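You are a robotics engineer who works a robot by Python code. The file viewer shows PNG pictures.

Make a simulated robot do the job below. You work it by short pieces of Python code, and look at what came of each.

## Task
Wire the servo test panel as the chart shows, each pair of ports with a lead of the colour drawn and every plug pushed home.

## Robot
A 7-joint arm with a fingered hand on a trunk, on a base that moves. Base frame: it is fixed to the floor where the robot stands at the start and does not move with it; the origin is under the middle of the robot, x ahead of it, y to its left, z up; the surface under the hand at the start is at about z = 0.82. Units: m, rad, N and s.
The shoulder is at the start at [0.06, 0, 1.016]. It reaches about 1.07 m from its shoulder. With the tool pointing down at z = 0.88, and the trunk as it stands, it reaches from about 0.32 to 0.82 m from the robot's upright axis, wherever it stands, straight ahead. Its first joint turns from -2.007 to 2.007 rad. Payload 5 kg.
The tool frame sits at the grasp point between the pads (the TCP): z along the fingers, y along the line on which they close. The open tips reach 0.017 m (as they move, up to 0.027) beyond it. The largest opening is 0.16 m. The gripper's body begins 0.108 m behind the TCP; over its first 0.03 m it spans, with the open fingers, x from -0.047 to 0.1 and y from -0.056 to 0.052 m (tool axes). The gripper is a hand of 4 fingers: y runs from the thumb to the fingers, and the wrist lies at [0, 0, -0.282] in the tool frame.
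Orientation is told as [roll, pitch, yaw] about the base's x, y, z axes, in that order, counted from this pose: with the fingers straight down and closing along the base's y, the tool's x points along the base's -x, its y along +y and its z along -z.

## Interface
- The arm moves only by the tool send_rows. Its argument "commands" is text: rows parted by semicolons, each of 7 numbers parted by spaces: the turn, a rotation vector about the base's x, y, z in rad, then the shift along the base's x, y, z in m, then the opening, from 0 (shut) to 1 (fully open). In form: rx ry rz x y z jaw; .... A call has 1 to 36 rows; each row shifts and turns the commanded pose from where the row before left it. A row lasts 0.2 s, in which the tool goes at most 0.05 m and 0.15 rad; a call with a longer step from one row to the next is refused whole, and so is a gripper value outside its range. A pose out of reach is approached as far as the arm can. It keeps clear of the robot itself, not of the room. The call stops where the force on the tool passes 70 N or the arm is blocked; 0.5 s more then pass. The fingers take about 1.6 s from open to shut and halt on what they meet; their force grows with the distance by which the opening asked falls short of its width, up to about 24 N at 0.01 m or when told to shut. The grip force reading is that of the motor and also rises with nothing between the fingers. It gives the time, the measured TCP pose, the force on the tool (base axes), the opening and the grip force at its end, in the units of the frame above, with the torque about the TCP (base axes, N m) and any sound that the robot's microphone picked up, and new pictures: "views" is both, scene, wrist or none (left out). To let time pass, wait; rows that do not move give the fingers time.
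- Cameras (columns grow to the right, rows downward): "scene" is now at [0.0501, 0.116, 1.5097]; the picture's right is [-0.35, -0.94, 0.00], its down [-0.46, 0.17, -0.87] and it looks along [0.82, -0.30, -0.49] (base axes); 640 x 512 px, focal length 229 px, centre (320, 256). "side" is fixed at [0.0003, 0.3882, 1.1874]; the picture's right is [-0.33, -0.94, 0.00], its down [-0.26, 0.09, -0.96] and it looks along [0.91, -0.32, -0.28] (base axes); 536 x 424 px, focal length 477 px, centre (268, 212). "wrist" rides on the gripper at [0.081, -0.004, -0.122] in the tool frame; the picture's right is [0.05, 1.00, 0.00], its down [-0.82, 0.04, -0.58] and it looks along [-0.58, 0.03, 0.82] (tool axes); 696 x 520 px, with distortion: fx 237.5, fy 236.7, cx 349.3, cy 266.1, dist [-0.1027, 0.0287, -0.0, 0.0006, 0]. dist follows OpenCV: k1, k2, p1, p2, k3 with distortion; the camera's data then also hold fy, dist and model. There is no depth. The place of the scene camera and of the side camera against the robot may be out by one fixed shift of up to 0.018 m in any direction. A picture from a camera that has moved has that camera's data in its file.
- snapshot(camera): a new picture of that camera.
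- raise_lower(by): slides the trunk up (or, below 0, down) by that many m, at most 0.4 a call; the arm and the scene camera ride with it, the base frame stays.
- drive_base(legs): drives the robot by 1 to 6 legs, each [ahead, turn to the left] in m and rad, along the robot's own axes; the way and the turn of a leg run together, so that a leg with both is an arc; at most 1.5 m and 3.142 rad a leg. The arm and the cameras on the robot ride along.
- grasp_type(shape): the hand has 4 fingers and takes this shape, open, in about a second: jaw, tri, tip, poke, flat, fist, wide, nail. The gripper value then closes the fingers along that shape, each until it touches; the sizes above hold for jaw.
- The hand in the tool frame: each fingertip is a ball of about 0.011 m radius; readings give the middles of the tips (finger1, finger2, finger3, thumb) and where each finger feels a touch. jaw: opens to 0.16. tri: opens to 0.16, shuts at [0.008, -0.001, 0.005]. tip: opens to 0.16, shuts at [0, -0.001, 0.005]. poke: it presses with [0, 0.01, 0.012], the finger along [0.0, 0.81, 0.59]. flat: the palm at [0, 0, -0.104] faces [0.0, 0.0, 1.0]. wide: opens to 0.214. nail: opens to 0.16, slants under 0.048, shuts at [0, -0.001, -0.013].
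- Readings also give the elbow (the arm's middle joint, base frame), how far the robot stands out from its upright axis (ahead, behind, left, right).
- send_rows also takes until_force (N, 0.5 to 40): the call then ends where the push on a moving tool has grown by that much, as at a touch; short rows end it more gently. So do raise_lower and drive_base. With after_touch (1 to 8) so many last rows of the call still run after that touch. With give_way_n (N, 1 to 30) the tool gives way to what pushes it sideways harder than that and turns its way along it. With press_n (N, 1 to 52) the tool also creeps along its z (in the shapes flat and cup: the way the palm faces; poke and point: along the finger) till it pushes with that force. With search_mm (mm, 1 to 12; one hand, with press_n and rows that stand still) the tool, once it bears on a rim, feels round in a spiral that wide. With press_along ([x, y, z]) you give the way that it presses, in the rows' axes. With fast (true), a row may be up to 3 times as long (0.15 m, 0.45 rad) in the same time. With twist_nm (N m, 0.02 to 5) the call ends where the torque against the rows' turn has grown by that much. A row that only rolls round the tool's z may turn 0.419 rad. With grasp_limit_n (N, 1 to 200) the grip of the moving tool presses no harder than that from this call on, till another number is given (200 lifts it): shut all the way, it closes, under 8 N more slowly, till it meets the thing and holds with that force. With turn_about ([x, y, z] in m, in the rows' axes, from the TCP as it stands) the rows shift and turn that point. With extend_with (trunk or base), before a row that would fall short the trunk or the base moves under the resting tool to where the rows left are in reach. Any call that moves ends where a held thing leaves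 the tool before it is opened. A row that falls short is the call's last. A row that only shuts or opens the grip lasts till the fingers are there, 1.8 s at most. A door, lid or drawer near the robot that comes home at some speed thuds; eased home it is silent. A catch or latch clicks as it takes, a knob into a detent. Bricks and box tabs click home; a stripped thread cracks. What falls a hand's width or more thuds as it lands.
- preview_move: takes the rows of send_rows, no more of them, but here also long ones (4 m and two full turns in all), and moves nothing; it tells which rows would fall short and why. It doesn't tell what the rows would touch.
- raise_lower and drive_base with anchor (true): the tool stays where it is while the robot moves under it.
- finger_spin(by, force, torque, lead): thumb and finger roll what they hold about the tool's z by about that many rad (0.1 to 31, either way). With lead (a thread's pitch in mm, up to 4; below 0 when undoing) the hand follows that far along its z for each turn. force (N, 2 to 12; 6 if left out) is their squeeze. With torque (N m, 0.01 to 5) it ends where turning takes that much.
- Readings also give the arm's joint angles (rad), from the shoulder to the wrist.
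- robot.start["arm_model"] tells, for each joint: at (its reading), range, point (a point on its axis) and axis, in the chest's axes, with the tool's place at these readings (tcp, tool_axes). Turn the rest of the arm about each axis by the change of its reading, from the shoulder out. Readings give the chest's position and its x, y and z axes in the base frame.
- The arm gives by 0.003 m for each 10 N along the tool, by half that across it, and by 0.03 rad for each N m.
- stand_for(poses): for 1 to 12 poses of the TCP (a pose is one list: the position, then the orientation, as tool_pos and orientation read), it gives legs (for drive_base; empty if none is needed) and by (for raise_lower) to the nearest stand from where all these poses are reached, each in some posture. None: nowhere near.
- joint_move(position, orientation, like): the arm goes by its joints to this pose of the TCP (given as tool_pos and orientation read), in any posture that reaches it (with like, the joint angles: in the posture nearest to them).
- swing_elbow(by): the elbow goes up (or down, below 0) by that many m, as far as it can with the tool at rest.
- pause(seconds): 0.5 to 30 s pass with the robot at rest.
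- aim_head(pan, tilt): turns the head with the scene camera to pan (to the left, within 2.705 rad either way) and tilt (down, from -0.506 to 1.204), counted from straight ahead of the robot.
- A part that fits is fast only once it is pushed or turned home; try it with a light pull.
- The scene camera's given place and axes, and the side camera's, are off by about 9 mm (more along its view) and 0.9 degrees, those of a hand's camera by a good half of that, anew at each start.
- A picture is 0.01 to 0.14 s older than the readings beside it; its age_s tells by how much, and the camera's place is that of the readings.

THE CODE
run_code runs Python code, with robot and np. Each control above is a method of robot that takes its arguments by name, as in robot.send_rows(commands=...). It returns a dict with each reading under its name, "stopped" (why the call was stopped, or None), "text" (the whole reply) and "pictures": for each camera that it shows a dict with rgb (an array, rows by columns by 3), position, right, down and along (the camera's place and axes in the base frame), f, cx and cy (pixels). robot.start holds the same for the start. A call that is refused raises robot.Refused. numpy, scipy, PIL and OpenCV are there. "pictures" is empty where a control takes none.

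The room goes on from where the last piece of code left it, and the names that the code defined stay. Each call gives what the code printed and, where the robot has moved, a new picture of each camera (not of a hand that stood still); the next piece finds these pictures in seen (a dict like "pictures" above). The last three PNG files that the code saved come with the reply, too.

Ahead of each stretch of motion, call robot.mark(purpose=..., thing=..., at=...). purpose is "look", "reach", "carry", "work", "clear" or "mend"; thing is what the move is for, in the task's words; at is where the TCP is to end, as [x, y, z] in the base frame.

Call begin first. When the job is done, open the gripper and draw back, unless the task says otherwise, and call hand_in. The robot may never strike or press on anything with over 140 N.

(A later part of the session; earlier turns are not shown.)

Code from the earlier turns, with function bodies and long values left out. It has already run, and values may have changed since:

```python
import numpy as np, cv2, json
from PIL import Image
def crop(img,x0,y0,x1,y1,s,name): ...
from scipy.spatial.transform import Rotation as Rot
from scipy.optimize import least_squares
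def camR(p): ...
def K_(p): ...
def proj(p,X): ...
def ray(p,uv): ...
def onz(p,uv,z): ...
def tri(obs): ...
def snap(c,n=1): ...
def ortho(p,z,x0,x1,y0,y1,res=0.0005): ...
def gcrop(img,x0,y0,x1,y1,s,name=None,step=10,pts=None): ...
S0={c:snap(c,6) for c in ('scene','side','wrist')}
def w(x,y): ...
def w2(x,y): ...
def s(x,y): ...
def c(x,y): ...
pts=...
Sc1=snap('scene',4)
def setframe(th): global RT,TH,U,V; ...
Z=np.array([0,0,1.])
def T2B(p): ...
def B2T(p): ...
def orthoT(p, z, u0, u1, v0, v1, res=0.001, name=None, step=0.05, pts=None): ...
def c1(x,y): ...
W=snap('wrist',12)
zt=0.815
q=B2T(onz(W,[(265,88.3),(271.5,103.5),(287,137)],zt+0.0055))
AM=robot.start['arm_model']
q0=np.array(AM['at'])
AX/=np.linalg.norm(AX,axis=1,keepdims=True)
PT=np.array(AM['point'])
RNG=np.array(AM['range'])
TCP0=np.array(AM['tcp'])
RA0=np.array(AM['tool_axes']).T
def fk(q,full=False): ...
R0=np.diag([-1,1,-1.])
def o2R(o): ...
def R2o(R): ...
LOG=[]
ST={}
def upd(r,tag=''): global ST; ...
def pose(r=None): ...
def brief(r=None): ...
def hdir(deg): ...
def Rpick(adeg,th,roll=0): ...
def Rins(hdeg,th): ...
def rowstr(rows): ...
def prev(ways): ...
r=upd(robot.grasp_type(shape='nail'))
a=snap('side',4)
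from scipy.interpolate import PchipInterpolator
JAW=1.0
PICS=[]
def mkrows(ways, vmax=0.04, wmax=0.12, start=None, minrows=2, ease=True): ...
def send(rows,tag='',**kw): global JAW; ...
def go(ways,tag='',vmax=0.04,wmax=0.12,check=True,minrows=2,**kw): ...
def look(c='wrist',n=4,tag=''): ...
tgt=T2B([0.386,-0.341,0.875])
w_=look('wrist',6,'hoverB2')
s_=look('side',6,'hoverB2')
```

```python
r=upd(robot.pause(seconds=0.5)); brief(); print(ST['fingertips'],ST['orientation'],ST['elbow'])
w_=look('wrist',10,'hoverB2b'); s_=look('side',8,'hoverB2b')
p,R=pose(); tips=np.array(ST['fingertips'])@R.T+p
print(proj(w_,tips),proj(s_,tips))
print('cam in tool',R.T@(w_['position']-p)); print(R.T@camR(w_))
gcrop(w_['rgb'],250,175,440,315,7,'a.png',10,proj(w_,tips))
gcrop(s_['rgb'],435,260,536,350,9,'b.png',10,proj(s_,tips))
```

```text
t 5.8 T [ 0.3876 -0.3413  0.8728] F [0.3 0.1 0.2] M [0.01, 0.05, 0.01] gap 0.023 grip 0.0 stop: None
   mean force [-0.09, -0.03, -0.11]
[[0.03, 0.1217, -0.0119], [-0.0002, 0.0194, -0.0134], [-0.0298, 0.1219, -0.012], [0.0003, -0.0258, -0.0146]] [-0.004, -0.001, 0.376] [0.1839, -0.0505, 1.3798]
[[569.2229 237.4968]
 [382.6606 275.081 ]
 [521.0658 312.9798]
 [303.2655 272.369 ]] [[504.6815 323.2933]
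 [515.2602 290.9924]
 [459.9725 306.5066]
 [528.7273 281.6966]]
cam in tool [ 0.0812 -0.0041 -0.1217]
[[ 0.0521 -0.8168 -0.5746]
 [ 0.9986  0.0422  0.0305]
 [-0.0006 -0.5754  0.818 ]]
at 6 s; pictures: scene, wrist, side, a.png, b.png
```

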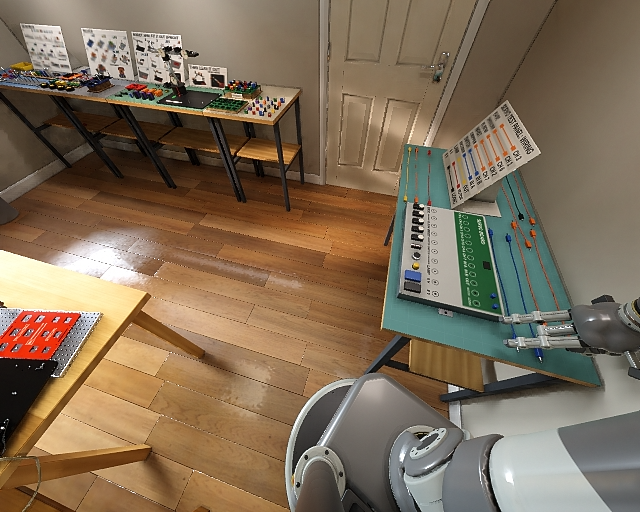

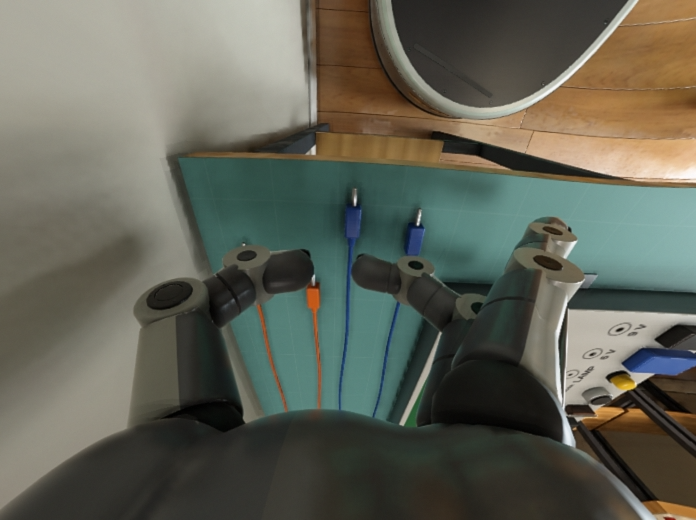

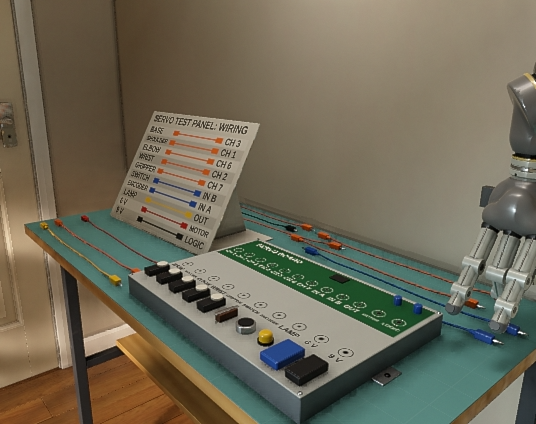

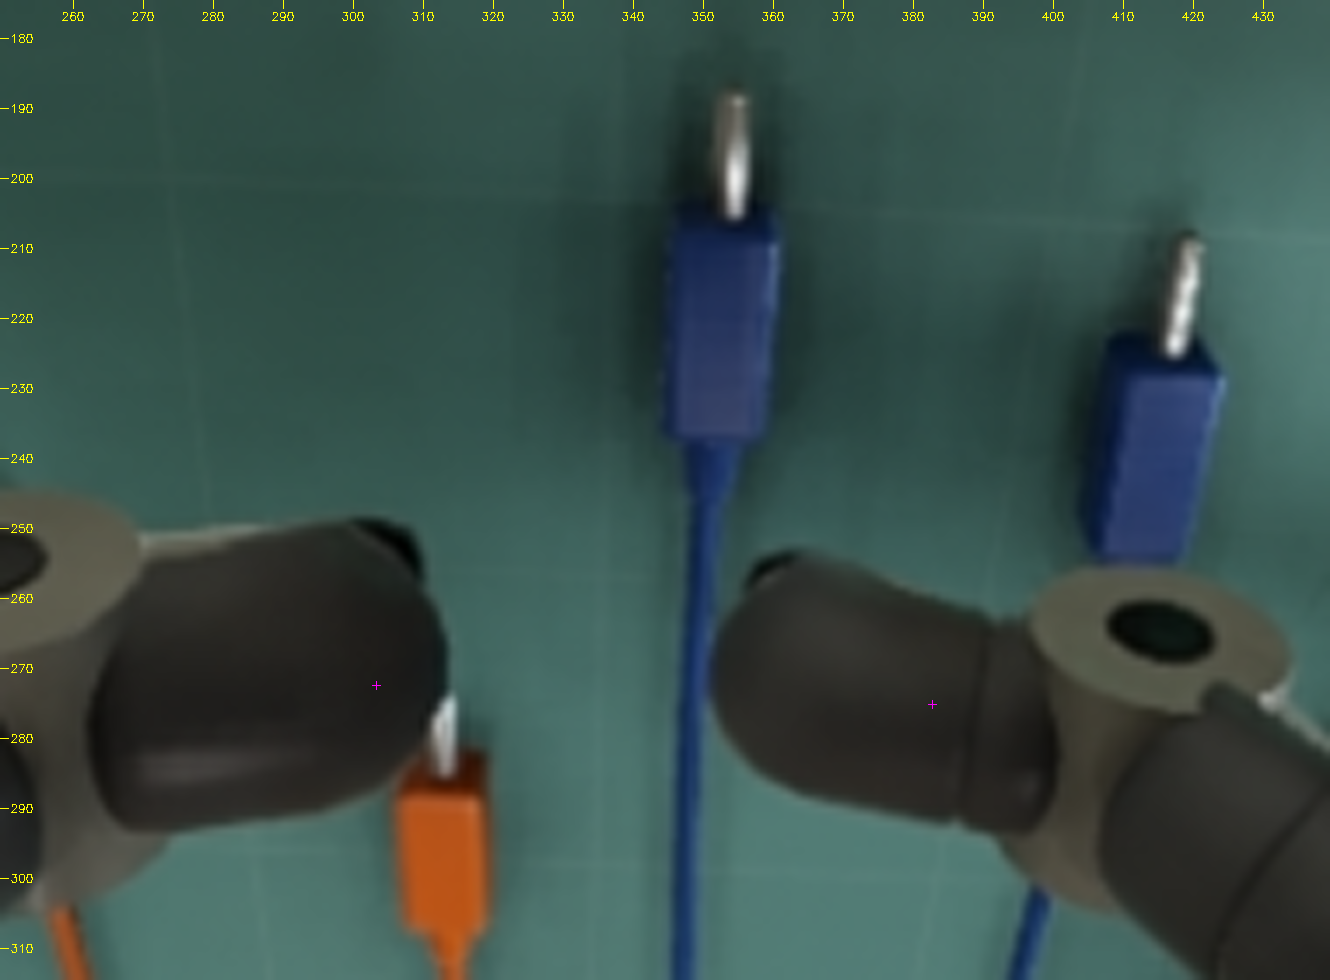

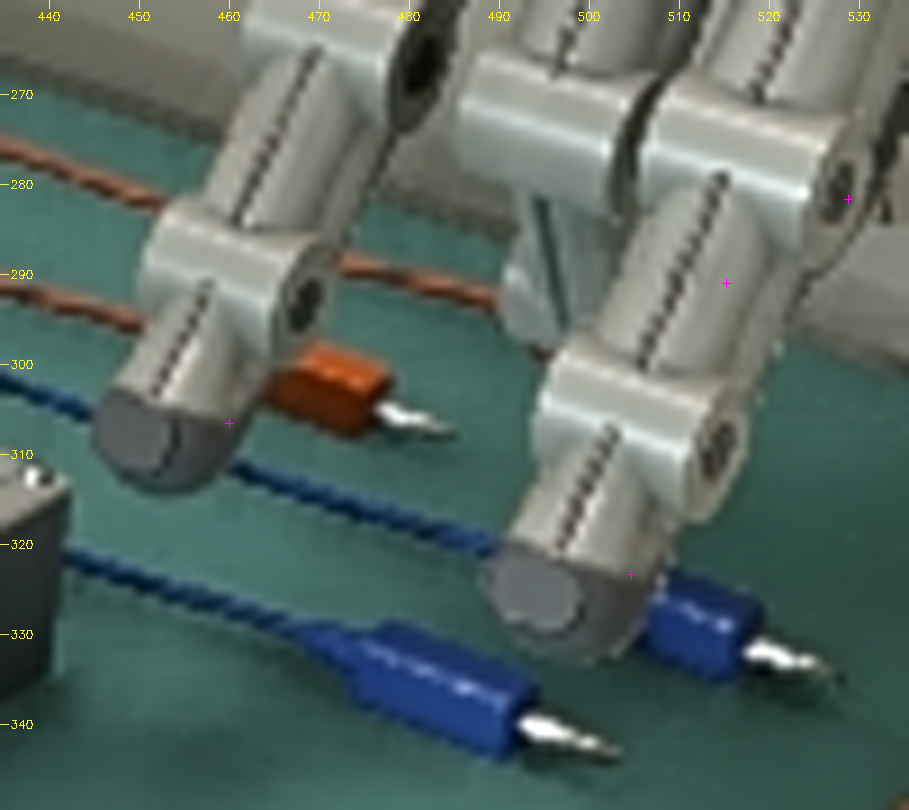

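```python
GREY=['9V','6V','LAMP','ENCODER','SWITCH','GRIPPER','WRIST','ELBOW','SHOULDER','BASE']
GREEN=['LOGIC','MOTOR','OUT','INB','INA','CH7','CH6','CH5','CH4','CH3','CH2','CH1']
# panel: u0,v0 (of 9V), yaw, z, grey pitch, green u offset, green v offset, green pitch
PAN=np.array([0.475,-0.060,0,0.847,0.042,0.001,-0.116,0.0343])
DEL={'wrist':np.zeros(6),'side':np.zeros(6),'scene':np.zeros(6)}
def sock(n,PAN_=None):
    a=PAN if PAN_ is None else PAN_
    if n in GREY: l=np.array([GREY.index(n)*a[4],0])
    else: l=np.array([a[5]+GREEN.index(n)*a[7],a[6]])
    c_,s_=np.cos(a[2]),np.sin(a[2]); return T2B([a[0]+c_*l[0]-s_*l[1],a[1]+s_*l[0]+c_*l[1],a[3]])
def cal(p,d=None):
    d=DEL[p['cam']] if d is None else d
    Rc=camR(p); u_,_,vt=np.linalg.svd(Rc); Rc=u_@vt
    R2=Rc@Rot.from_rotvec(d[:3]).as_matrix(); q=dict(p); q['position']=p['position']+Rc@d[3:]; q['right'],q['down'],q['along']=R2.T; return q
def patch(p,X,half=0.018,res=0.0002):
    g=np.arange(-half,half+res/2,res); A,B=np.meshgrid(g,g,indexing='ij'); Wd=X+A.ravel()[:,None]*U+B.ravel()[:,None]*V
    uv=proj(p,Wd).astype(np.float32)
    return cv2.remap(p['rgb'],uv[:,0].reshape(A.shape),uv[:,1].reshape(A.shape),cv2.INTER_CUBIC),g
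def ring(p,X,green,search=0.006,radii=(0.0088,0.0092,0.0096,0.010)):
    res=0.0002; im,g=patch(p,X,0.013+search,res); gray=im[...,0].astype(np.float32)
    gray=gray-cv2.GaussianBlur(gray,(0,0),10)
    if not green: gray=-gray
    t=np.arange(-0.013,0.013+res/2,res); rr=np.hypot(*np.meshgrid(t,t)); best=None
    for r0 in radii:
        T=(np.exp(-.5*((rr-r0)/0.0007)**2)-0.5*np.exp(-.5*((rr-r0)/0.0014)**2)).astype(np.float32)
        m=cv2.matchTemplate(gray,T,cv2.TM_CCORR)/np.abs(T).sum(); i,j=np.unravel_index(m.argmax(),m.shape)
        if best is None or m[i,j]>best[0]: best=(m[i,j],i,j,r0,m)
    sc,i,j,r0,m=best
    if i in(0,m.shape[0]-1) or j in(0,m.shape[1]-1): return None,0,r0
    di=.5*(m[i-1,j]-m[i+1,j])/(m[i-1,j]-2*m[i,j]+m[i+1,j]); dj=.5*(m[i,j-1]-m[i,j+1])/(m[i,j-1]-2*m[i,j]+m[i,j+1])
    c0=(m.shape[0]-1)/2
    return X+(i+di-c0)*res*U+(j+dj-c0)*res*V,sc,r0
for P_,c_ in ((S0['wrist'],'wrist'),(S0['side'],'side'),(S0['scene'],'scene'),(Sc1,'scene')): P_['cam']=c_
Wst=PICS[0]; Sst=PICS[1]; Wh=PICS[4]; Sh=PICS[5]; print([(q['cam'],q['tag']) for q in PICS])
Sc2=look('scene',8,'hoverB2b')
OBS=[]  # (picture, name or 3D point, uv, sigma)
for k,(a,b,d) in pts.items():
    if k in GREY+GREEN: OBS+=[(Wst,k,a,.7),(Sst,k,b,.7),(S0['scene'],k,d,.7)]
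OBS+=[(Wh,'9V',(620,330),1.5),(Wh,'6V',(592,354),1.5),(Wh,'LAMP',(570,374),1.5)]
FREE={'B2tip':T2B([0.357,-0.341,0.8205]),'B1tip':T2B([0.369,-0.29,0.8205]),'O1tip':T2B([0.437,-0.376,0.8205])}
OBS+=[(Wst,'B2tip',(216.5,95.3),.7),(Wst,'B1tip',(265,88.3),.7),(Wst,'O1tip',(230,178.5),.7),(Wh,'B2tip',(354.6,187.3),.7),(Wh,'B1tip',(419.8,207.5),.7),(Sst,'B2tip',(528.3,335),.7),(Sst,'B1tip',(503.7,343.4),.7),(Sst,'O1tip',(485.3,307.6),.7)]
OBS+=[(Wh,tips[3],(293.7,270.5),1),(Wh,tips[1],(370.5,271.5),1),(Sh,tips[0],(499,325),1.2),(Sh,tips[2],(453.5,307),1.2)]
def bundle(verbose=True):
    global PAN
    names=list(FREE); cams=list(DEL); pics=[]
    for o in OBS:
        if not any(o[0] is q for q in pics): pics.append(o[0])
    x0=np.r_[PAN,np.concatenate([DEL[c] for c in cams]),np.concatenate([FREE[n] for n in names]),np.zeros(6*len(pics))]
    nb=26+3*len(names)
    def f(x,raw=False):
        D={c:x[8+6*i:14+6*i] for i,c in enumerate(cams)}; out=[]
        cp=[cal(q,D[q['cam']]+x[nb+6*i:nb+6*i+6]) for i,q in enumerate(pics)]
        for q,n,uv,sg in OBS:
            X=n if not isinstance(n,str) else (x[26+3*names.index(n):29+3*names.index(n)] if n in names else sock(n,x[:8]))
            k=[i for i,t in enumerate(pics) if t is q][0]
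            out.append((proj(cp[k],X)[0]-uv)/(1 if raw else sg))
        if raw: return out
        pr=[D[c]/np.array([.012]*3+[.006 if c=='wrist' else .012]*3) for c in cams]
        pp=[x[nb+6*i:nb+6*i+6]/np.array([.0006]*3+[.0002]*3)/{'wrist':1,'side':1,'scene':6}[q['cam']] for i,q in enumerate(pics)]
        return np.concatenate(out+pr+pp)
    s_=least_squares(f,x0,loss='soft_l1',x_scale=1e-3); x=s_.x; PAN=x[:8].copy()
    for i,c in enumerate(cams): DEL[c]=x[8+6*i:14+6*i].copy()
    for i,n in enumerate(names): FREE[n]=x[26+3*i:29+3*i].copy()
    sd=np.sqrt(np.diag(np.linalg.inv(s_.jac.T@s_.jac)))
    if verbose:
        print('PAN',PAN,'\n sd',sd[:8]); print(DEL,'\n sd wrist',sd[8:14]); print({n:B2T(FREE[n]) for n in names})
        e=np.array(f(x,True))
        for q in pics:
            m=[i for i,o in enumerate(OBS) if o[0] is q]; print(q['cam'],q.get('tag'),len(m),'rms %.2f max %.2f'%(np.sqrt((e[m]**2).mean()),np.abs(e[m]).max()))
bundle()
def rings(q,names,search=0.005,sg=.25,minsc=2.0,add=True,show=True):
    cq=cal(q); out={}
    for n in names:
        X=sock(n); uv=proj(cq,X)[0]; h,w=q['rgb'].shape[:2]
        if not(10<uv[0]<w-10 and 10<uv[1]<h-10): continue
        Y,sc,r0=ring(cq,X,n in GREEN,search)
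        if Y is None or sc<minsc: continue
        out[n]=(B2T(Y-X)[:2]*1000,sc,r0)
        if add: OBS.append((q,n,proj(cq,Y)[0],sg))
    if show: print(q['cam'],q.get('tag'),'; '.join('%s %.1f %.1f (%.0f,%.1f)'%(n,*o[0],o[1],o[2]*1e3) for n,o in out.items()))
    return out
OBS=[o for o in OBS if not(isinstance(o[1],str) and o[1] in GREY+GREEN)]
rings(Wst,GREY[:5]+GREEN); rings(Wh,GREY[:3]); rings(Sh,GREY+GREEN,sg=.4); rings(Sc2,GREY+GREEN,sg=.4); rings(S0['scene'],GREY+GREEN[:5],sg=.4)
bundle()
```

```text
[('wrist', 'start'), ('side', 'start'), ('wrist', 'hoverB2'), ('side', 'hoverB2'), ('wrist', 'hoverB2b'), ('side', 'hoverB2b')]
PAN [ 0.4705 -0.0615 -0.0099  0.8562  0.0409  0.0014 -0.1133  0.0335] 
 sd [0.0018 0.0017 0.0062 0.0017 0.0005 0.0008 0.0008 0.0003]
{'wrist': array([ 0.0064, -0.0059,  0.0084,  0.0073,  0.0026, -0.0026]), 'side': array([-0.0028,  0.0047,  0.0003,  0.0084, -0.0017,  0.007 ]), 'scene': array([ 0.0063,  0.0078,  0.0042,  0.0056, -0.0022, -0.0027])} 
 sd wrist [0.0059 0.007  0.0043 0.0012 0.001  0.002 ]
{'B2tip': array([ 0.3564, -0.3322,  0.8254]), 'B1tip': array([ 0.3694, -0.2817,  0.8258]), 'O1tip': array([ 0.4352, -0.3665,  0.8262])}
wrist start 10 rms 0.28 max 0.96
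side start 10 rms 0.28 max 0.93
scene None 7 rms 0.18 max 0.52
wrist hoverB2b 7 rms 0.41 max 0.75
side hoverB2b 2 rms 0.64 max 1.01
wrist start 9V 0.0 -0.4 (27,9.2); 6V -0.2 -0.2 (25,9.2); LAMP -0.2 -0.1 (24,9.2); ENCODER -0.2 0.0 (21,9.2); SWITCH 0.2 0.3 (19,9.2); LOGIC -0.5 0.0 (26,8.8); MOTOR -0.1 0.0 (25,9.2); OUT 1.1 -0.1 (23,9.2); INB 0.7 -0.2 (22,9.2); INA 0.1 -0.0 (20,9.2); CH7 -0.1 -0.1 (21,9.2); CH6 -0.4 -0.1 (18,9.2); CH5 -0.6 -0.1 (13,9.2); CH4 -0.6 -0.3 (10,9.2); CH3 -0.4 -0.3 (10,9.2); CH2 -0.2 -0.3 (10,9.2); CH1 -0.6 -0.4 (6,9.2)
wrist hoverB2b 9V -1.2 -1.4 (16,9.2); 6V -1.4 -0.8 (14,9.2); LAMP -0.3 -0.4 (10,9.6)
side hoverB2b 9V -0.7 0.4 (24,9.2); 6V -0.6 0.4 (23,9.2); LAMP -0.5 0.5 (18,9.2); ENCODER -0.0 0.3 (18,9.2); SWITCH 0.5 0.2 (15,9.2); GRIPPER 0.8 0.1 (12,9.2); WRIST 1.2 0.2 (14,9.2); ELBOW 1.8 -0.3 (12,9.2); SHOULDER 2.3 -0.2 (9,9.2); BASE 3.2 -0.2 (9,9.2); LOGIC -0.9 1.0 (21,9.2); MOTOR -0.3 0.8 (19,9.2); OUT 1.2 0.8 (18,9.2); INB 1.0 0.6 (16,9.2); INA 0.3 0.5 (18,9.2); CH7 0.1 0.5 (15,9.2); CH6 -0.1 -0.0 (13,9.2); CH5 -0.2 0.3 (10,9.2); CH4 -0.4 -0.2 (13,9.2); CH3 -0.5 -0.1 (10,9.6); CH2 -0.6 -0.4 (8,9.6); CH1 -0.7 -0.6 (11,9.2)
scene hoverB2b CH2 4.4 -1.0 (7,8.8); CH1 3.5 -0.4 (8,9.2)
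scene None 9V -1.0 0.4 (18,9.2); 6V -1.0 0.5 (12,9.2); LAMP -1.0 0.5 (11,9.2); ENCODER -0.8 0.3 (8,9.2); SWITCH -0.7 0.5 (7,9.6); GRIPPER -1.0 0.6 (7,9.6); WRIST -1.4 0.7 (6,9.6); ELBOW -0.9 0.4 (9,9.2); SHOULDER -1.8 -0.1 (5,9.6); BASE -1.2 0.6 (3,8.8); LOGIC -1.1 0.2 (6,9.2); MOTOR -0.8 0.4 (5,9.2); OUT 0.8 0.3 (7,8.8); INB 0.1 0.0 (6,9.2); INA -0.1 0.8 (6,9.2)
PAN [ 0.47   -0.0605 -0.0089  0.8554  0.0411  0.002  -0.1138  0.0334] 
 sd [0.0013 0.0011 0.0032 0.0013 0.0001 0.0004 0.0004 0.0001]
{'wrist': array([ 0.01  , -0.0031,  0.0081,  0.0069,  0.0032, -0.0025]), 'side': array([-0.0033,  0.0062, -0.0033,  0.0062, -0.0011,  0.0062]), 'scene': array([ 0.0032,  0.004 ,  0.0068,  0.0086, -0.0038, -0.0028])} 
 sd wrist [0.0022 0.0037 0.0029 0.0008 0.0006 0.0018]
{'B2tip': array([ 0.3562, -0.3321,  0.8255]), 'B1tip': array([ 0.3691, -0.2816,  0.8258]), 'O1tip': array([ 0.435 , -0.3659,  0.8264])}
wrist start 20 rms 0.25 max 0.92
wrist hoverB2b 7 rms 0.37 max 0.88
side start 3 rms 0.11 max 0.22
side hoverB2b 24 rms 0.30 max 1.07
scene hoverB2b 2 rms 0.09 max 0.10
scene None 15 rms 0.11 max 0.24
at 6 s; pictures: none, as the robot has not moved
```

```python
cW,cWh,cS,cSc=cal(Wst),cal(Wh),cal(Sh),cal(Sc2); cS0=cal(S0['scene'])
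ZT=0.820; ZP=PAN[3]
print('B2 top face',B2T(onz(cWh,[(345.6,207.5),(361,208.3),(344.5,236.8),(359.3,237.5)],ZT+0.0105)))
print('table back edge',B2T(onz(cWh,[(179,157),(210,268),(262,412)],ZT)),'near edge',B2T(onz(cWh,[(316,157),(600,181)],ZT)))
print('floor/skirting',B2T(onz(cWh,[(318,20),(317,110)],0)))
print('panel corners',B2T(onz(cW,[w(69,402),w(1043,50),w(312,1056)],ZP)),B2T(onz(cS,[s(502,838),s(1213,416),(129,274.5)],ZP)))
def s6(x,y): return (100+x/6-.5,100+y/6-.5)
for nm,a,b,d in (('chart TL',s6(328,66),c(375,99),None),('TR',s6(962,145),c(581,217),c1(1081,307)),('BL',s6(62,690),c(291,355),None),('BR',s6(630,945),c(470,533),c1(903,415))):
    print(nm,B2T(tri([(cS,a),(cS0,b)])[0]))
def ik(p,R,seed,w_seed=1e-3,fix=None,it=80):
    q=np.array(seed,float)
    for _ in range(it):
        t,Rq,P_,A_=fk(q,True); e=np.r_[p-t,0.3*Rot.from_matrix(R@Rq.T).as_rotvec()]
        if np.linalg.norm(e)<1e-5: break
        J=np.vstack([np.cross(A_,t-P_).T,0.3*A_.T])
        act=np.ones(7)
        if fix is not None: act[fix]=0
        for _2 in range(2):
            Ja=J*act; dq=Ja.T@np.linalg.solve(Ja@Ja.T+1e-5*np.eye(6),e)
            act=act*~(((q<=RNG[:,0]+1e-6)&(dq<0))|((q>=RNG[:,1]-1e-6)&(dq>0)))
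        q=np.clip(q+dq*min(1,0.4/np.abs(dq).max()),RNG[:,0],RNG[:,1])
    return q,np.linalg.norm(e)
def chest():
    return np.array(ST['chest position']),np.array(ST['chest axes']).T
def ikB(p,R,seed=None,ch=None,**k):
    c0,Rc=ch or chest(); return ik(Rc.T@(p-c0),Rc.T@R,ST['joint angles'] if seed is None else seed,**k)
def armpts(q,ch=None):
    c0,Rc=ch or chest(); t,R,P_,A_=fk(q,True); return P_@Rc.T+c0
def postures(p,R,ch=None,j3s=(-.8,-.4,0,.4,.8)):
    out=[]
    for j3 in j3s:
        for j5,j6 in ((0,1.2),(2.5,-1.2),(-2.5,-1.2)):
            for j7 in (-2,2):
                q,e=ikB(p,R,[0.3,0.5,j3,1.5,j5,j6,j7],ch,fix=2)
                if e<1e-4 and not any(np.abs(q-o).max()<.02 for o in out): out.append(q)
    return out
for nm,R_ in (('up50',Rpick(180,50)),('down45',Rpick(0,-45))):
    print(nm)
    for q in postures(T2B([0.389,-0.332,0.835]),R_): print(q.round(2),B2T(armpts(q)[3]).round(2))
```

```text
B2 top face [[ 0.3702 -0.3382  0.8305]
 [ 0.3703 -0.3268  0.8305]
 [ 0.3946 -0.3381  0.8305]
 [ 0.3947 -0.3264  0.8305]]
table back edge [[ 0.3386 -0.4612  0.82  ]
 [ 0.4381 -0.4651  0.82  ]
 [ 0.7457 -0.4708  0.82  ]] near edge [[ 0.3374 -0.3604  0.82  ]
 [ 0.3396 -0.14    0.82  ]]
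floor/skirting [[ 0.0615 -0.4489  0.    ]
 [ 0.3123 -0.4563  0.    ]]
panel corners [[ 0.4446 -0.246   0.8554]
 [ 0.4474  0.0399  0.8554]
 [ 0.8603 -0.2475  0.8554]] [[ 0.4458  0.0419  0.8554]
 [ 0.445  -0.2451  0.8554]
 [ 0.8632  0.0374  0.8554]]
chart TL [ 1.3278 -0.276   1.0859]
TR [ 0.92   -0.3012  1.0833]
BL [ 1.3252 -0.1256  0.8253]
BR [ 0.9159 -0.1496  0.8233]
up50
[-0.37  1.   -0.8   1.47 -0.53  1.91 -2.99] [ 0.4  -0.05  1.2 ]
[-0.37  1.   -0.8   1.47 -2.44 -1.92  1.39] [ 0.4  -0.05  1.2 ]
[-0.13  0.87 -0.4   1.47 -0.79  1.93 -2.76] [ 0.36 -0.11  1.24]
[-0.13  0.87 -0.4   1.47 -2.69 -1.93  1.63] [ 0.36 -0.11  1.24]
[ 0.14  0.83  0.    1.47 -1.05  2.01 -2.61] [ 0.33 -0.18  1.25]
[ 0.14  0.83  0.    1.47 -2.86 -2.01  1.86] [ 0.33 -0.18  1.25]
[ 0.41  0.87  0.4   1.47 -1.34  2.15 -2.52] [ 0.29 -0.24  1.24]
[ 0.65  1.    0.8   1.47 -1.72  2.41 -2.5 ] [ 0.26 -0.3   1.2 ]
down45
[-0.37  0.94 -0.8   1.53 -0.46  1.81  0.2 ] [ 0.38 -0.05  1.22]
[-0.37  0.94 -0.8   1.53 -2.46 -1.81 -1.81] [ 0.38 -0.05  1.22]
[-0.12  0.81 -0.4   1.53 -0.72  1.82  0.43] [ 0.35 -0.11  1.26]
[-0.12  0.81 -0.4   1.53 -2.72 -1.82 -1.57] [ 0.35 -0.11  1.26]
[ 0.15  0.77  0.    1.53 -0.97  1.89  0.58] [ 0.31 -0.17  1.27]
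[ 0.43  0.81  0.4   1.53 -1.24  2.01  0.69] [ 0.28 -0.23  1.26]
[ 0.68  0.94  0.8   1.53 -1.58  2.24  0.74] [ 0.24 -0.29  1.22]
at 6 s; pictures: none, as the robot has not moved
```

```python
robot.mark(purpose='reach',thing='near plug of the outer blue lead',at=list(T2B([0.388,-0.332,0.835])))
r=upd(robot.grasp_type(shape='tip')); JAW=1.0; print(ST['fingertips'])
p,R=pose()
r=send([[0,0,0,0,0,0,0.15]]); brief(); print(ST['fingertips'])
w_=look('wrist',8,'tipB2'); s_=look('side',8,'tipB2')
p,R=pose(); tips=np.array(ST['fingertips'])@R.T+p
gcrop(w_['rgb'],200,170,600,440,3,'a.png',20,proj(cal(w_),tips))
```

```text
[[0.0303, 0.125, -0.0145], [0.0, 0.0876, 0.0067], [-0.03, 0.1249, -0.0144], [-0.0002, -0.0879, 0.0058]]
t 10.0 T [ 0.3876 -0.3413  0.8728] F [-0.3 -0.2 -0.2] M [-0.01, 0.02, 0.01] gap 0.0228 grip 0.1 stop: None
   mean force [0.12, 0.08, 0.2]
   joints allow a turn about the tool's z of [6.283, -0.524]
[[0.0302, 0.1243, -0.0146], [0.0011, 0.0216, 0.0057], [-0.0308, 0.1244, -0.0154], [0.0001, -0.0246, 0.0036]]
at 10 s; pictures: scene, wrist, side, a.png
```

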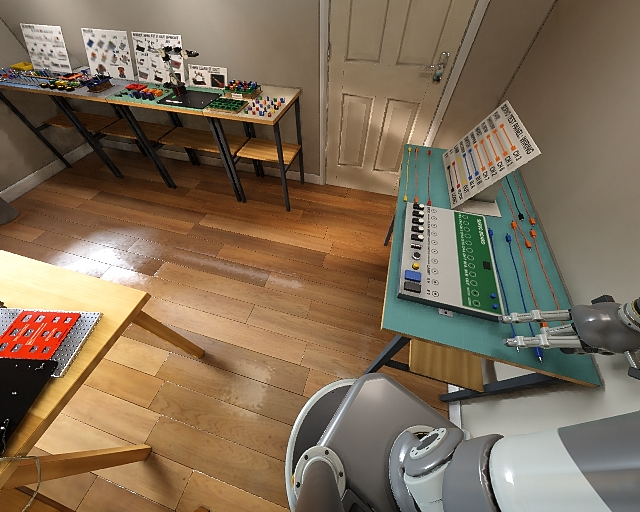

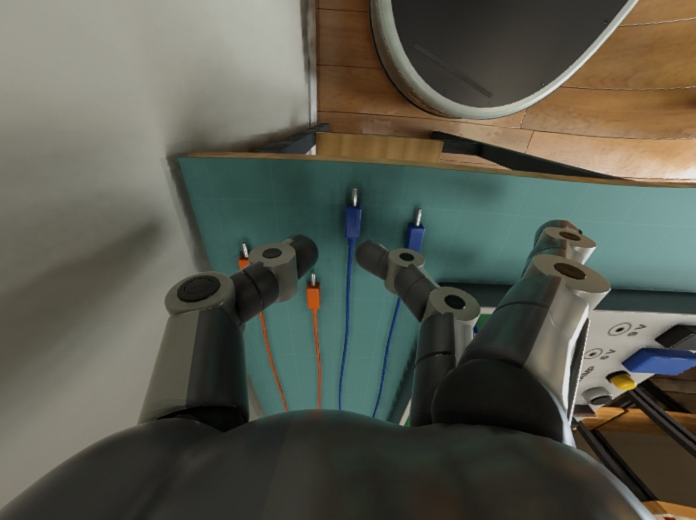

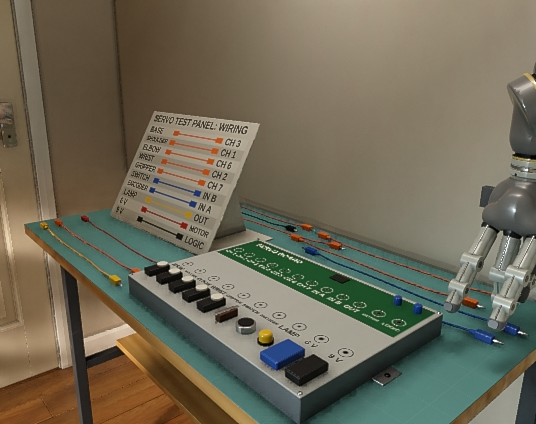

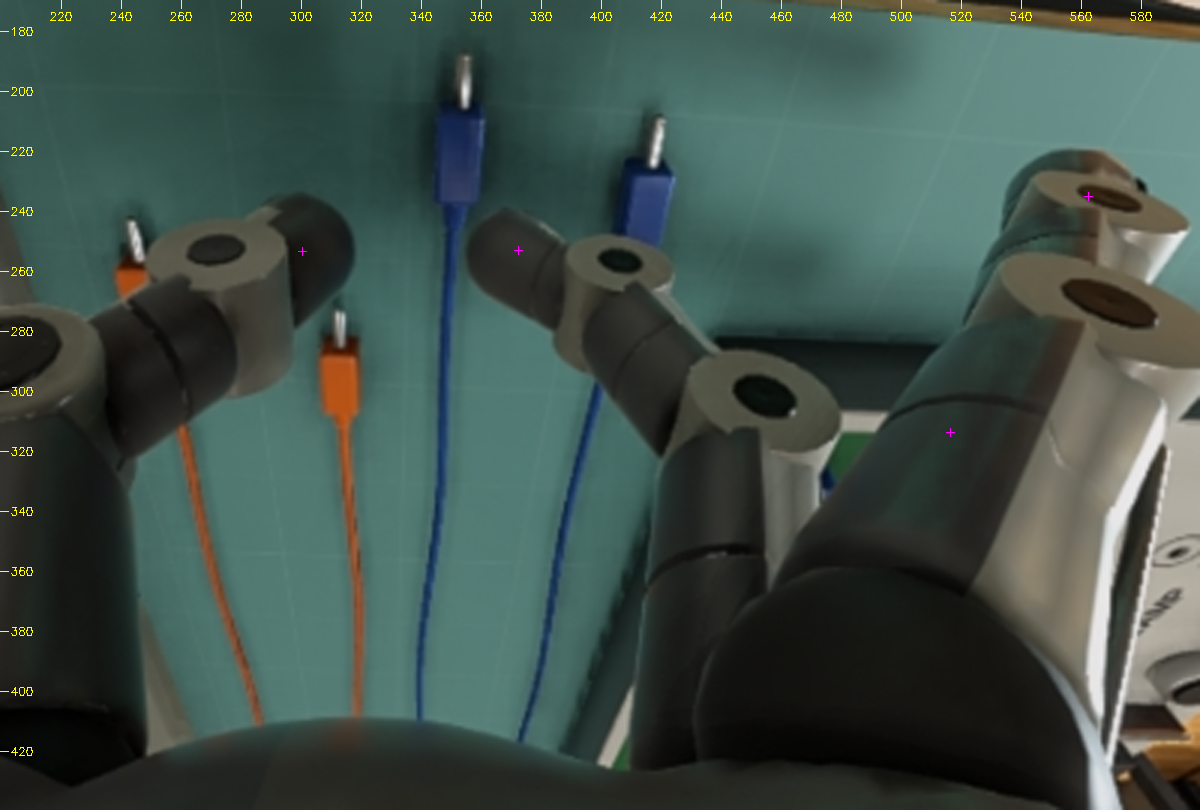

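```python
cw=cal(w_); p,R=pose()
def onplane(c,uv,P0,n):
    d=ray(c,uv); t=((P0-c['position'])@n)/(d@n); return c['position']+d*t[:,None]
for nm,uv,x in (('thDIP',(271.7,252.7),.013),('thPIP',(199,287.5),.015),('fDIP',(406.3,256.3),.0125),('fPIP',(454.7,301.7),.014),('sDIP',(569,235.5),.0425),('sPIP',(569.5,270.5),.044)):
    print(nm,(onplane(cw,[uv],p+R[:,0]*x,R[:,0])[0]-p)@R)
print('cam',(cw['position']-p)@R)
OBS+=[(w_,tips[3],(300.3,252.0),.7),(w_,tips[1],(372.2,254.5),.7)]
a=gcrop(w_['rgb'],270,225,400,285,9,None,10,proj(cw,tips))
for t_ in (tips[1],tips[3]):
    d=np.linalg.norm(t_-cw['position']); uv=proj(cw,t_)[0]
    cv2.circle(a,(int((uv[0]-270+.5)*9),int((uv[1]-225+.5)*9)),int(9*237*0.011/np.sqrt(d*d-.011**2)),(255,255,0),1)
Image.fromarray(a).save('a.png')
```

```text
thDIP [ 0.013  -0.0357 -0.0173]
thPIP [ 0.015  -0.0583 -0.0505]
fDIP [ 0.0125  0.0376 -0.0153]
fPIP [ 0.014   0.0507 -0.053 ]
sDIP [ 0.0425  0.0975 -0.0419]
sPIP [ 0.044   0.0721 -0.0709]
cam [ 0.0804  0.0028 -0.1255]
at 10 s; pictures: a.png
```

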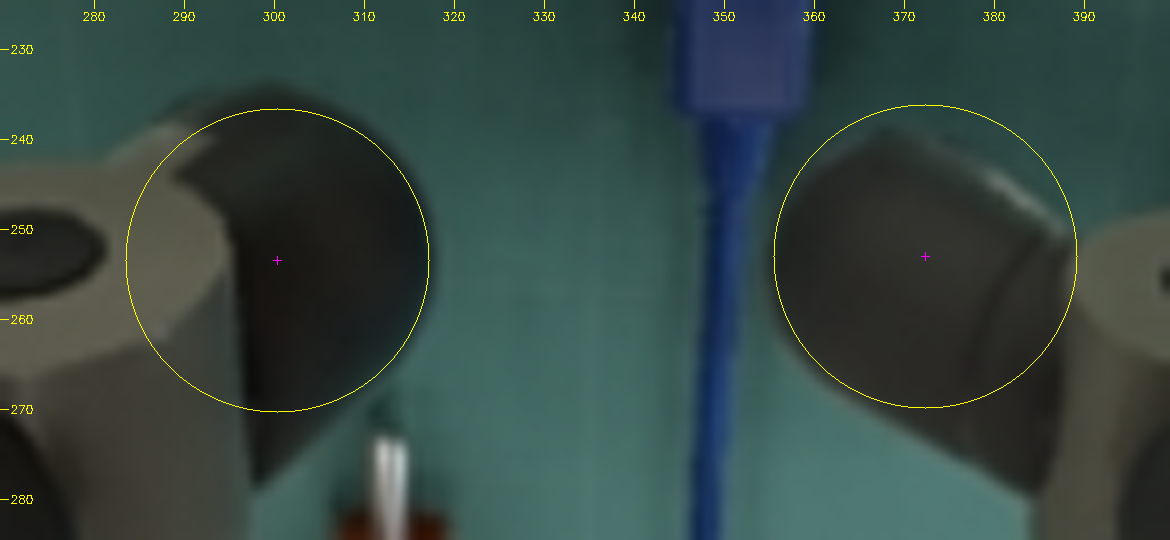

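```python
def chain(name,pts_,n=4):
    out=[]
    for (a,ra),(b,rb) in zip(pts_[:-1],pts_[1:]):
        for t in np.linspace(0,1,n,endpoint=False): out.append((name,np.array(a)*(1-t)+np.array(b)*t,ra*(1-t)+rb*t))
    out.append((name,np.array(pts_[-1][0],float),pts_[-1][1])); return out
def handspheres(g):
    d=(g-0.023)/2; S=[]
    S+=chain('thumb',[((0,-.0246-d,.0036),.0117),((0,-.036-.8*d,-.018),.014),((0,-.058-.5*d,-.051),.017),((0,-.04,-.108),.016)])
    S+=chain('finger',[((.001,.0216+d,.0057),.0105),((0,.0376+.8*d,-.0153),.0135),((0,.051+.5*d,-.053),.016),((0,.03,-.108),.015)])
    for sx in (1,-1): S+=chain('spare',[((sx*.0305,.1245,-.015),.0105),((sx*.03,.10,-.038),.0135),((sx*.03,.073,-.069),.016),((sx*.03,.03,-.108),.016)])
    S[0]=('thumbtip',)+S[0][1:]; S[13]=('fingertip',)+S[13][1:]
    for x in (-.022,0,.022):
        for y in (-.031,0,.027):
            for z in (-.13,-.148): S.append(('palm',np.array([x,y,z]),.026))
    S+=chain('cuff',[((0,0,-.17),.038),((0,0,-.215),.038)],2)+chain('wrist',[((0,0,-.25),.048),((0,0,-.29),.052)],2)
    S+=[('camera',np.array([.086,0,-.133]),.021),('camera',np.array([.06,0,-.135]),.008)]
    return [s_[0] for s_ in S],np.array([s_[1] for s_ in S]),np.array([s_[2] for s_ in S])
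def sdbox(X,lo,hi):
    lo=np.array(lo);hi=np.array(hi); q=np.abs(X-(lo+hi)/2)-(hi-lo)/2
    return np.linalg.norm(np.maximum(q,0),axis=1)+np.minimum(q.max(1),0)
CH_O=np.array([0.916,-0.149,0.822]); e1=np.array([0.409,0.023,0]); e1/=np.linalg.norm(e1); e2=np.array([0.004,-0.152,0.261]); e2-=e1*(e2@e1); e2/=np.linalg.norm(e2); CH_R=np.stack([e1,e2,np.cross(e1,e2)],1)
PLUGGED=[]; EXTRA=[]
def world(XT):
    D={'table':sdbox(XT,(0.338,-0.47,0.79),(1.38,0.082,ZT)),'wall':XT[:,1]+0.470,
       'panel':sdbox(XT,(0.445,-0.247,0.8),(0.862,0.041,PAN[3])),
       'parts':np.minimum(sdbox(XT,(0.455,-0.022,0.8),(0.66,0.03,PAN[3]+.016)),sdbox(XT,(0.66,-0.022,0.8),(0.855,0.03,PAN[3]+.022))),
       'caps':sdbox(XT,(0.464,-0.228,0.8),(0.512,-0.216,PAN[3]+.013)),
       'chart':np.minimum(sdbox((XT-CH_O)@CH_R,(-.003,0,-.004),(.413,.305,.004)),np.maximum(sdbox(XT,(0.98,-0.32,0.8),(1.27,-0.14,1.06)),-((XT-CH_O)@CH_R[:,2])*np.sign(-CH_R[1,2])))}
    for n in PLUGGED:
        s_=B2T(sock(n)); D['plug '+n]=sdbox(XT,s_+[-.0005,-.0005,0],s_+[.0005,.0005,.034])-0.007
    for nm,lo,hi in EXTRA: D[nm]=sdbox(XT,lo,hi)
    return D
def clear(p,R,g=0.023,skip=(),top=4,q=None,ch=None):
    nm,C,r=handspheres(g); X=C@R.T+p
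    if q is not None:
        A=armpts(q,ch); ex=chain('forearm',[(A[5],.052),(A[4],.06),(A[3],.07)],4)+chain('upperarm',[(A[3],.07),(A[2],.08)],4)
        nm=nm+[e[0] for e in ex]; X=np.vstack([X,[e[1] for e in ex]]); r=np.r_[r,[e[2] for e in ex]]
    res={}; nma=np.array(nm)
    for k,d in world(B2T(X)).items():
        d=d-r
        for n in set(nm):
            if (n,k) in skip or k in skip: continue
            res[(n,k)]=d[nma==n].min()
    return sorted(((round(v*1000,1),)+k for k,v in res.items()))[:top]
TIPS=np.array([[0,-.0246,.0036],[.001,.0216,.0057]]); TR=np.array([.0117,.0105])
def pickpose(c,adeg,th,roll=0,g=0.022,surf=None,dz=0.0):
    # c: bench (u,v) of the pinch; the lower fingertip just on the surface
    R=Rpick(adeg,th,roll); t=TIPS+np.array([[0,-1,0],[0,1,0]])*(g-.023)/2; tw=t@R.T
    mid=(tw[0]+R[:,1]*TR[0]+tw[1]-R[:,1]*TR[1])/2
    p=T2B([c[0],c[1],0])-mid; p[2]=(ZT if surf is None else surf)-(tw[:,2]-TR).min()+dz
    return p,R,(tw[:,2]+p[2]-(ZT if surf is None else surf))
for th,yaw,roll in ((25,0,0),(30,0,0),(35,0,-1),(30,10,0),(40,10,-2.5),(45,15,-3.5)):
    p,R,h=pickpose((0.388,-0.3323),180+yaw,th,roll); print(th,yaw,roll,h,clear(p,R,.022,top=5))
```

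```text
25 0 0 [0.012  0.0105] [(np.float64(-2.3), 'spare', 'panel'), (np.float64(0.0), 'fingertip', 'table'), (np.float64(0.3), 'thumbtip', 'table'), (np.float64(3.9), 'finger', 'table'), (np.float64(4.6), 'thumb', 'table')]
30 0 0 [0.0118 0.0105] [(np.float64(-7.3), 'spare', 'panel'), (np.float64(0.0), 'fingertip', 'table'), (np.float64(0.1), 'thumbtip', 'table'), (np.float64(2.2), 'spare', 'table'), (np.float64(3.7), 'finger', 'table')]
35 0 -1 [0.0117 0.0113] [(np.float64(-10.6), 'spare', 'panel'), (np.float64(0.0), 'thumbtip', 'table'), (np.float64(0.8), 'fingertip', 'table'), (np.float64(1.5), 'spare', 'table'), (np.float64(3.8), 'thumb', 'table')]
30 10 0 [0.0118 0.0105] [(np.float64(0.0), 'fingertip', 'table'), (np.float64(0.1), 'thumbtip', 'table'), (np.float64(2.2), 'spare', 'table'), (np.float64(3.7), 'finger', 'table'), (np.float64(4.2), 'thumb', 'table')]
40 10 -2.5 [0.0117 0.0127] [(np.float64(-2.7), 'spare', 'panel'), (np.float64(0.0), 'thumbtip', 'table'), (np.float64(2.2), 'fingertip', 'table'), (np.float64(2.3), 'spare', 'table'), (np.float64(3.4), 'thumb', 'table')]
45 15 -3.5 [0.0117 0.0137] [(np.float64(-2.9), 'spare', 'panel'), (np.float64(0.0), 'thumbtip', 'table'), (np.float64(1.9), 'spare', 'table'), (np.float64(3.1), 'thumb', 'table'), (np.float64(3.2), 'fingertip', 'table')]
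at 10 s; pictures: none, as the robot has not moved
```

```python
def fmtc(c): return '; '.join('%s/%s %.1f'%(a,b,v) for v,a,b in c)
pg,Rg,h=pickpose((0.388,-0.3323),183,22,0); print(h,fmtc(clear(pg,Rg,.022,top=6)))
robot.mark(purpose='reach',thing='near plug of the outer blue lead',at=list(pg))
go([(pg+Z*0.012,Rg,0.145)],wmax=0.09)
print(B2T(pose()[0]-pg),np.degrees(Rot.from_matrix(pose()[1]@Rg.T).as_rotvec()),ST['fingertips'],ST['joint angles'])
w_=look('wrist',6,'preB2'); cw=cal(w_)
def boxpts(front,a,wd=0.0115,L=0.0245,pin=0.014,up=Z):
    s_=np.cross(up,a); P_=[front+a*pin,front]
    for l in (0,-L):
        for i in (-1,1): P_.append(front+a*l+s_*i*wd/2+up*wd/2)
    return np.array(P_)
bp=boxpts(T2B([0.3702,-0.3323,ZT+0.00575]),-U)
gcrop(w_['rgb'],280,190,400,290,8,'a.png',10,proj(cw,bp))
```

```text
[0.0121 0.0105] fingertip/table 0.0; thumbtip/table 0.4; finger/table 4.0; spare/panel 4.5; thumb/table 4.8; spare/table 7.4
t 11.9 T [ 0.3903 -0.3316  0.8491] F [-0.2 -0.3 -0.4] M [0.01, -0.03, 0.02] gap 0.0225 grip 0.0 stop: None
   joints allow a turn about the tool's z of [6.283, -0.524]
[ 0.0002 -0.0003  0.0137] [-0.0015 -0.1249  0.044 ] [[0.0302, 0.1243, -0.0146], [-0.0003, 0.0211, 0.0066], [-0.0308, 0.1244, -0.0154], [0.0003, -0.0237, 0.0037]] [0.216, 0.48, -0.017, 1.815, -0.634, 1.379, -2.489]
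at 12 s; pictures: scene, wrist, side, a.png
```

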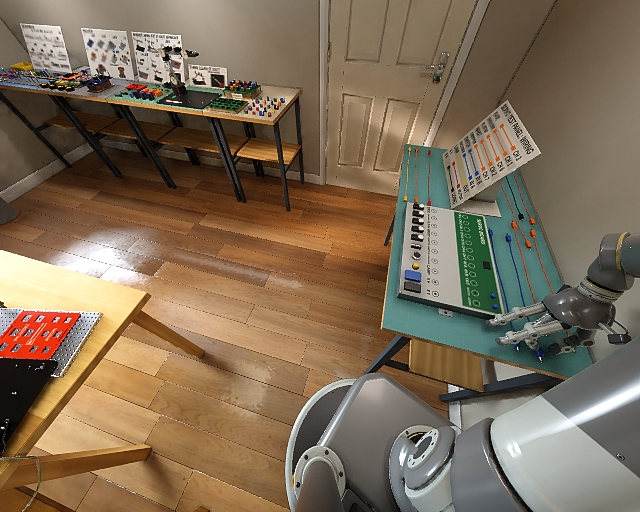

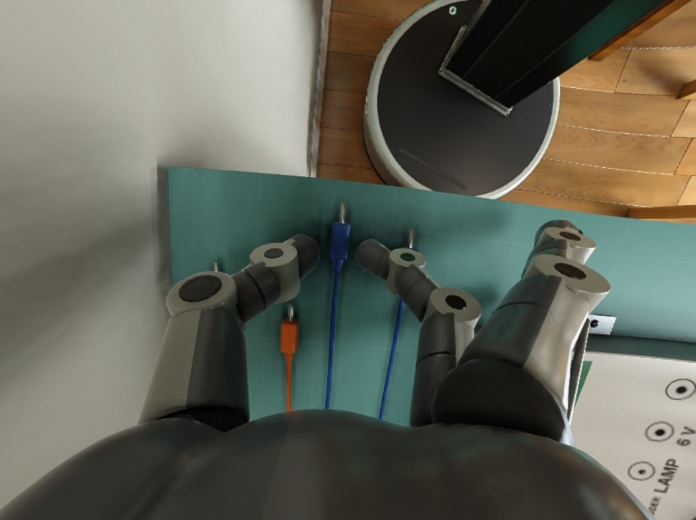

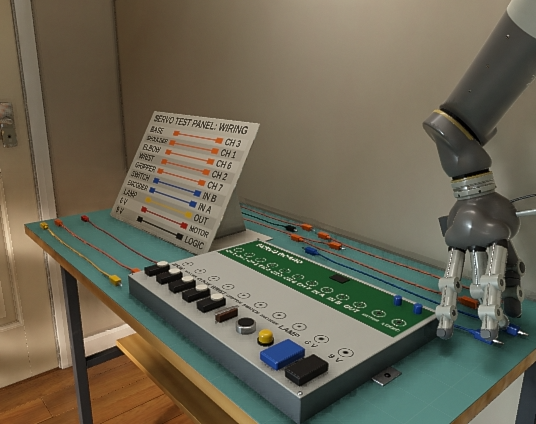

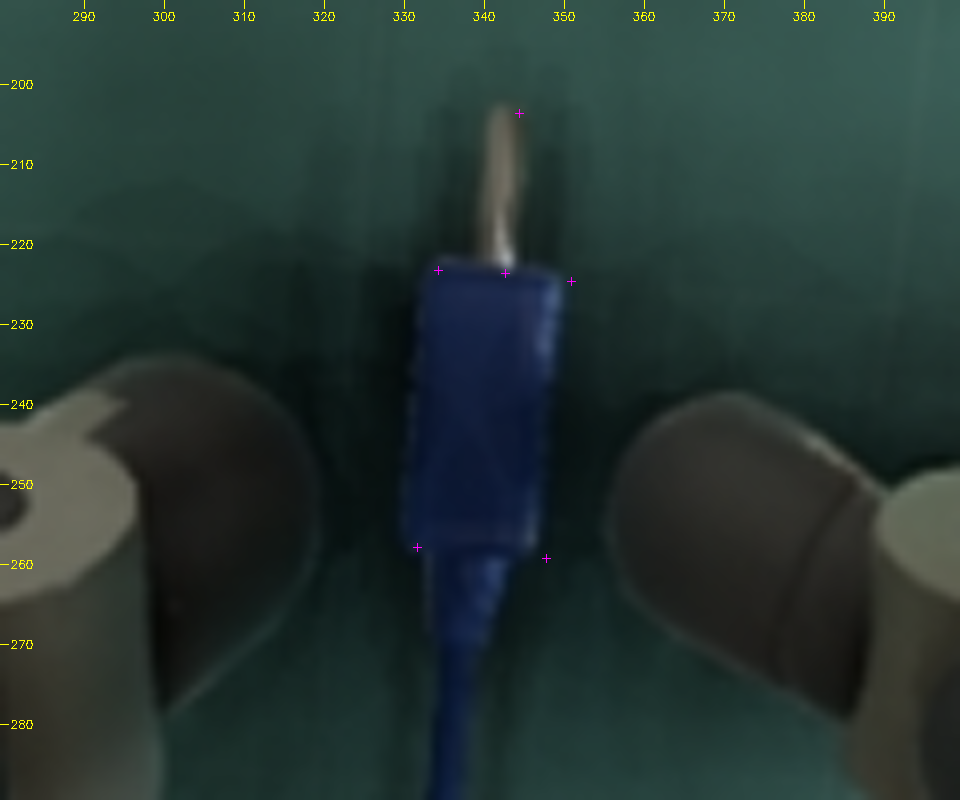

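```python
def line(d,n,jaw=None,rv=(0,0,0)): return [list(np.array(rv,float)/n)+list(np.array(d,float)/n)+[JAW if jaw is None else jaw] for _ in range(n)]
p,R=pose()
r=send(line(-V*0.0008-Z*0.010,2)+line(-Z*0.008,4),until_force=2.5); brief(); print(B2T(pose()[0]-pg),ST['fingertips'])
w_=look('wrist',4,'touchB2'); a=gcrop(w_['rgb'],290,185,390,285,6,None,10)
```

```text
t 13.1 T [ 0.3897 -0.3315  0.8413] F [-0.   0.2  1.4] M [0.02, 0.02, -0.04] gap 0.0228 grip 0.0 stop: stopped in row 4: the force on the tool changed by as much as was asked; the commanded pose now lies on the row's line, as far along as the tool got
   touch [None, None, None, [-0.008, -0.0266, 0.0184]]
   joints allow a turn about the tool's z of [6.283, -0.524]
   stopped in row 4 the force on the tool changed by as much as was asked; the commanded pose now lies on the row's line, as far along as the tool got
[-0.0004 -0.0002  0.0059] [[0.0302, 0.1243, -0.0146], [-0.0003, 0.0211, 0.0066], [-0.0308, 0.1244, -0.0154], [0.0003, -0.0237, 0.0037]]
at 13 s; pictures: scene, wrist, side
```

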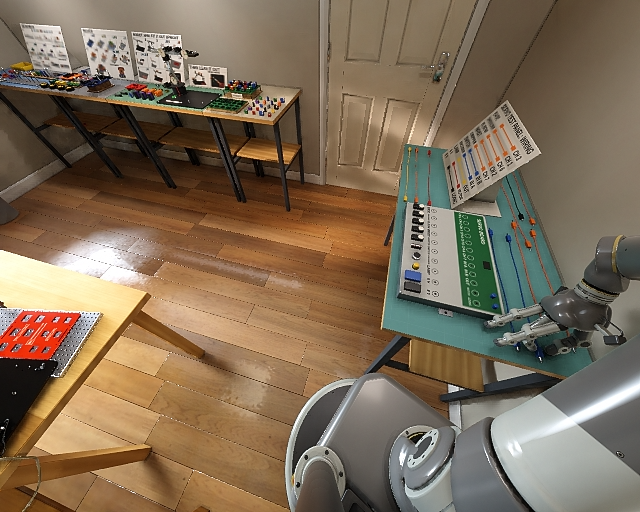

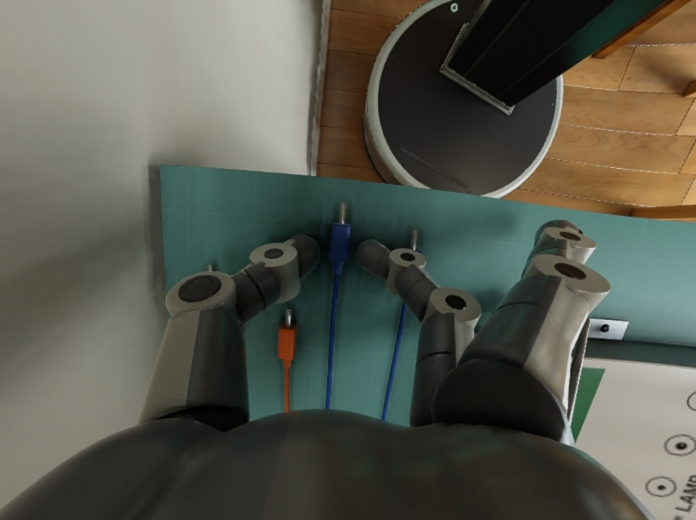

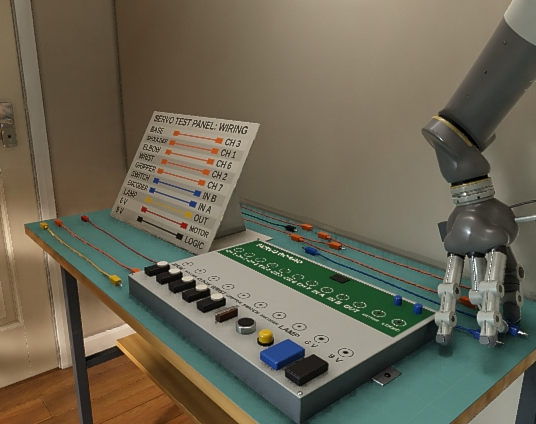

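```python
r=send([[0,0,0,0,0,0,0.0]],grasp_limit_n=7); brief(); print(ST['fingertips'])
w2_=look('wrist',4,'closeB2'); b=gcrop(w2_['rgb'],290,185,390,285,6,None,10)
Image.fromarray(np.hstack([a,b])).save('a.png')
```

```text
t 14.6 T [ 0.3901 -0.3316  0.8414] F [-0.4  0.3 -0.7] M [0.0, -0.02, 0.01] gap 0.0068 grip 7.0 stop: None
   mean force [0.09, -0.02, 1.03]
   touch [None, [-0.0006, 0.0045, 0.0079], None, [-0.0023, -0.0083, 0.0076]]
   joints allow a turn about the tool's z of [6.283, -0.524]
[[0.0303, 0.1147, -0.0061], [0.0002, 0.0117, 0.006], [-0.0304, 0.114, -0.0056], [-0.0001, -0.017, 0.004]]
at 15 s; pictures: scene, wrist, side, a.png
```

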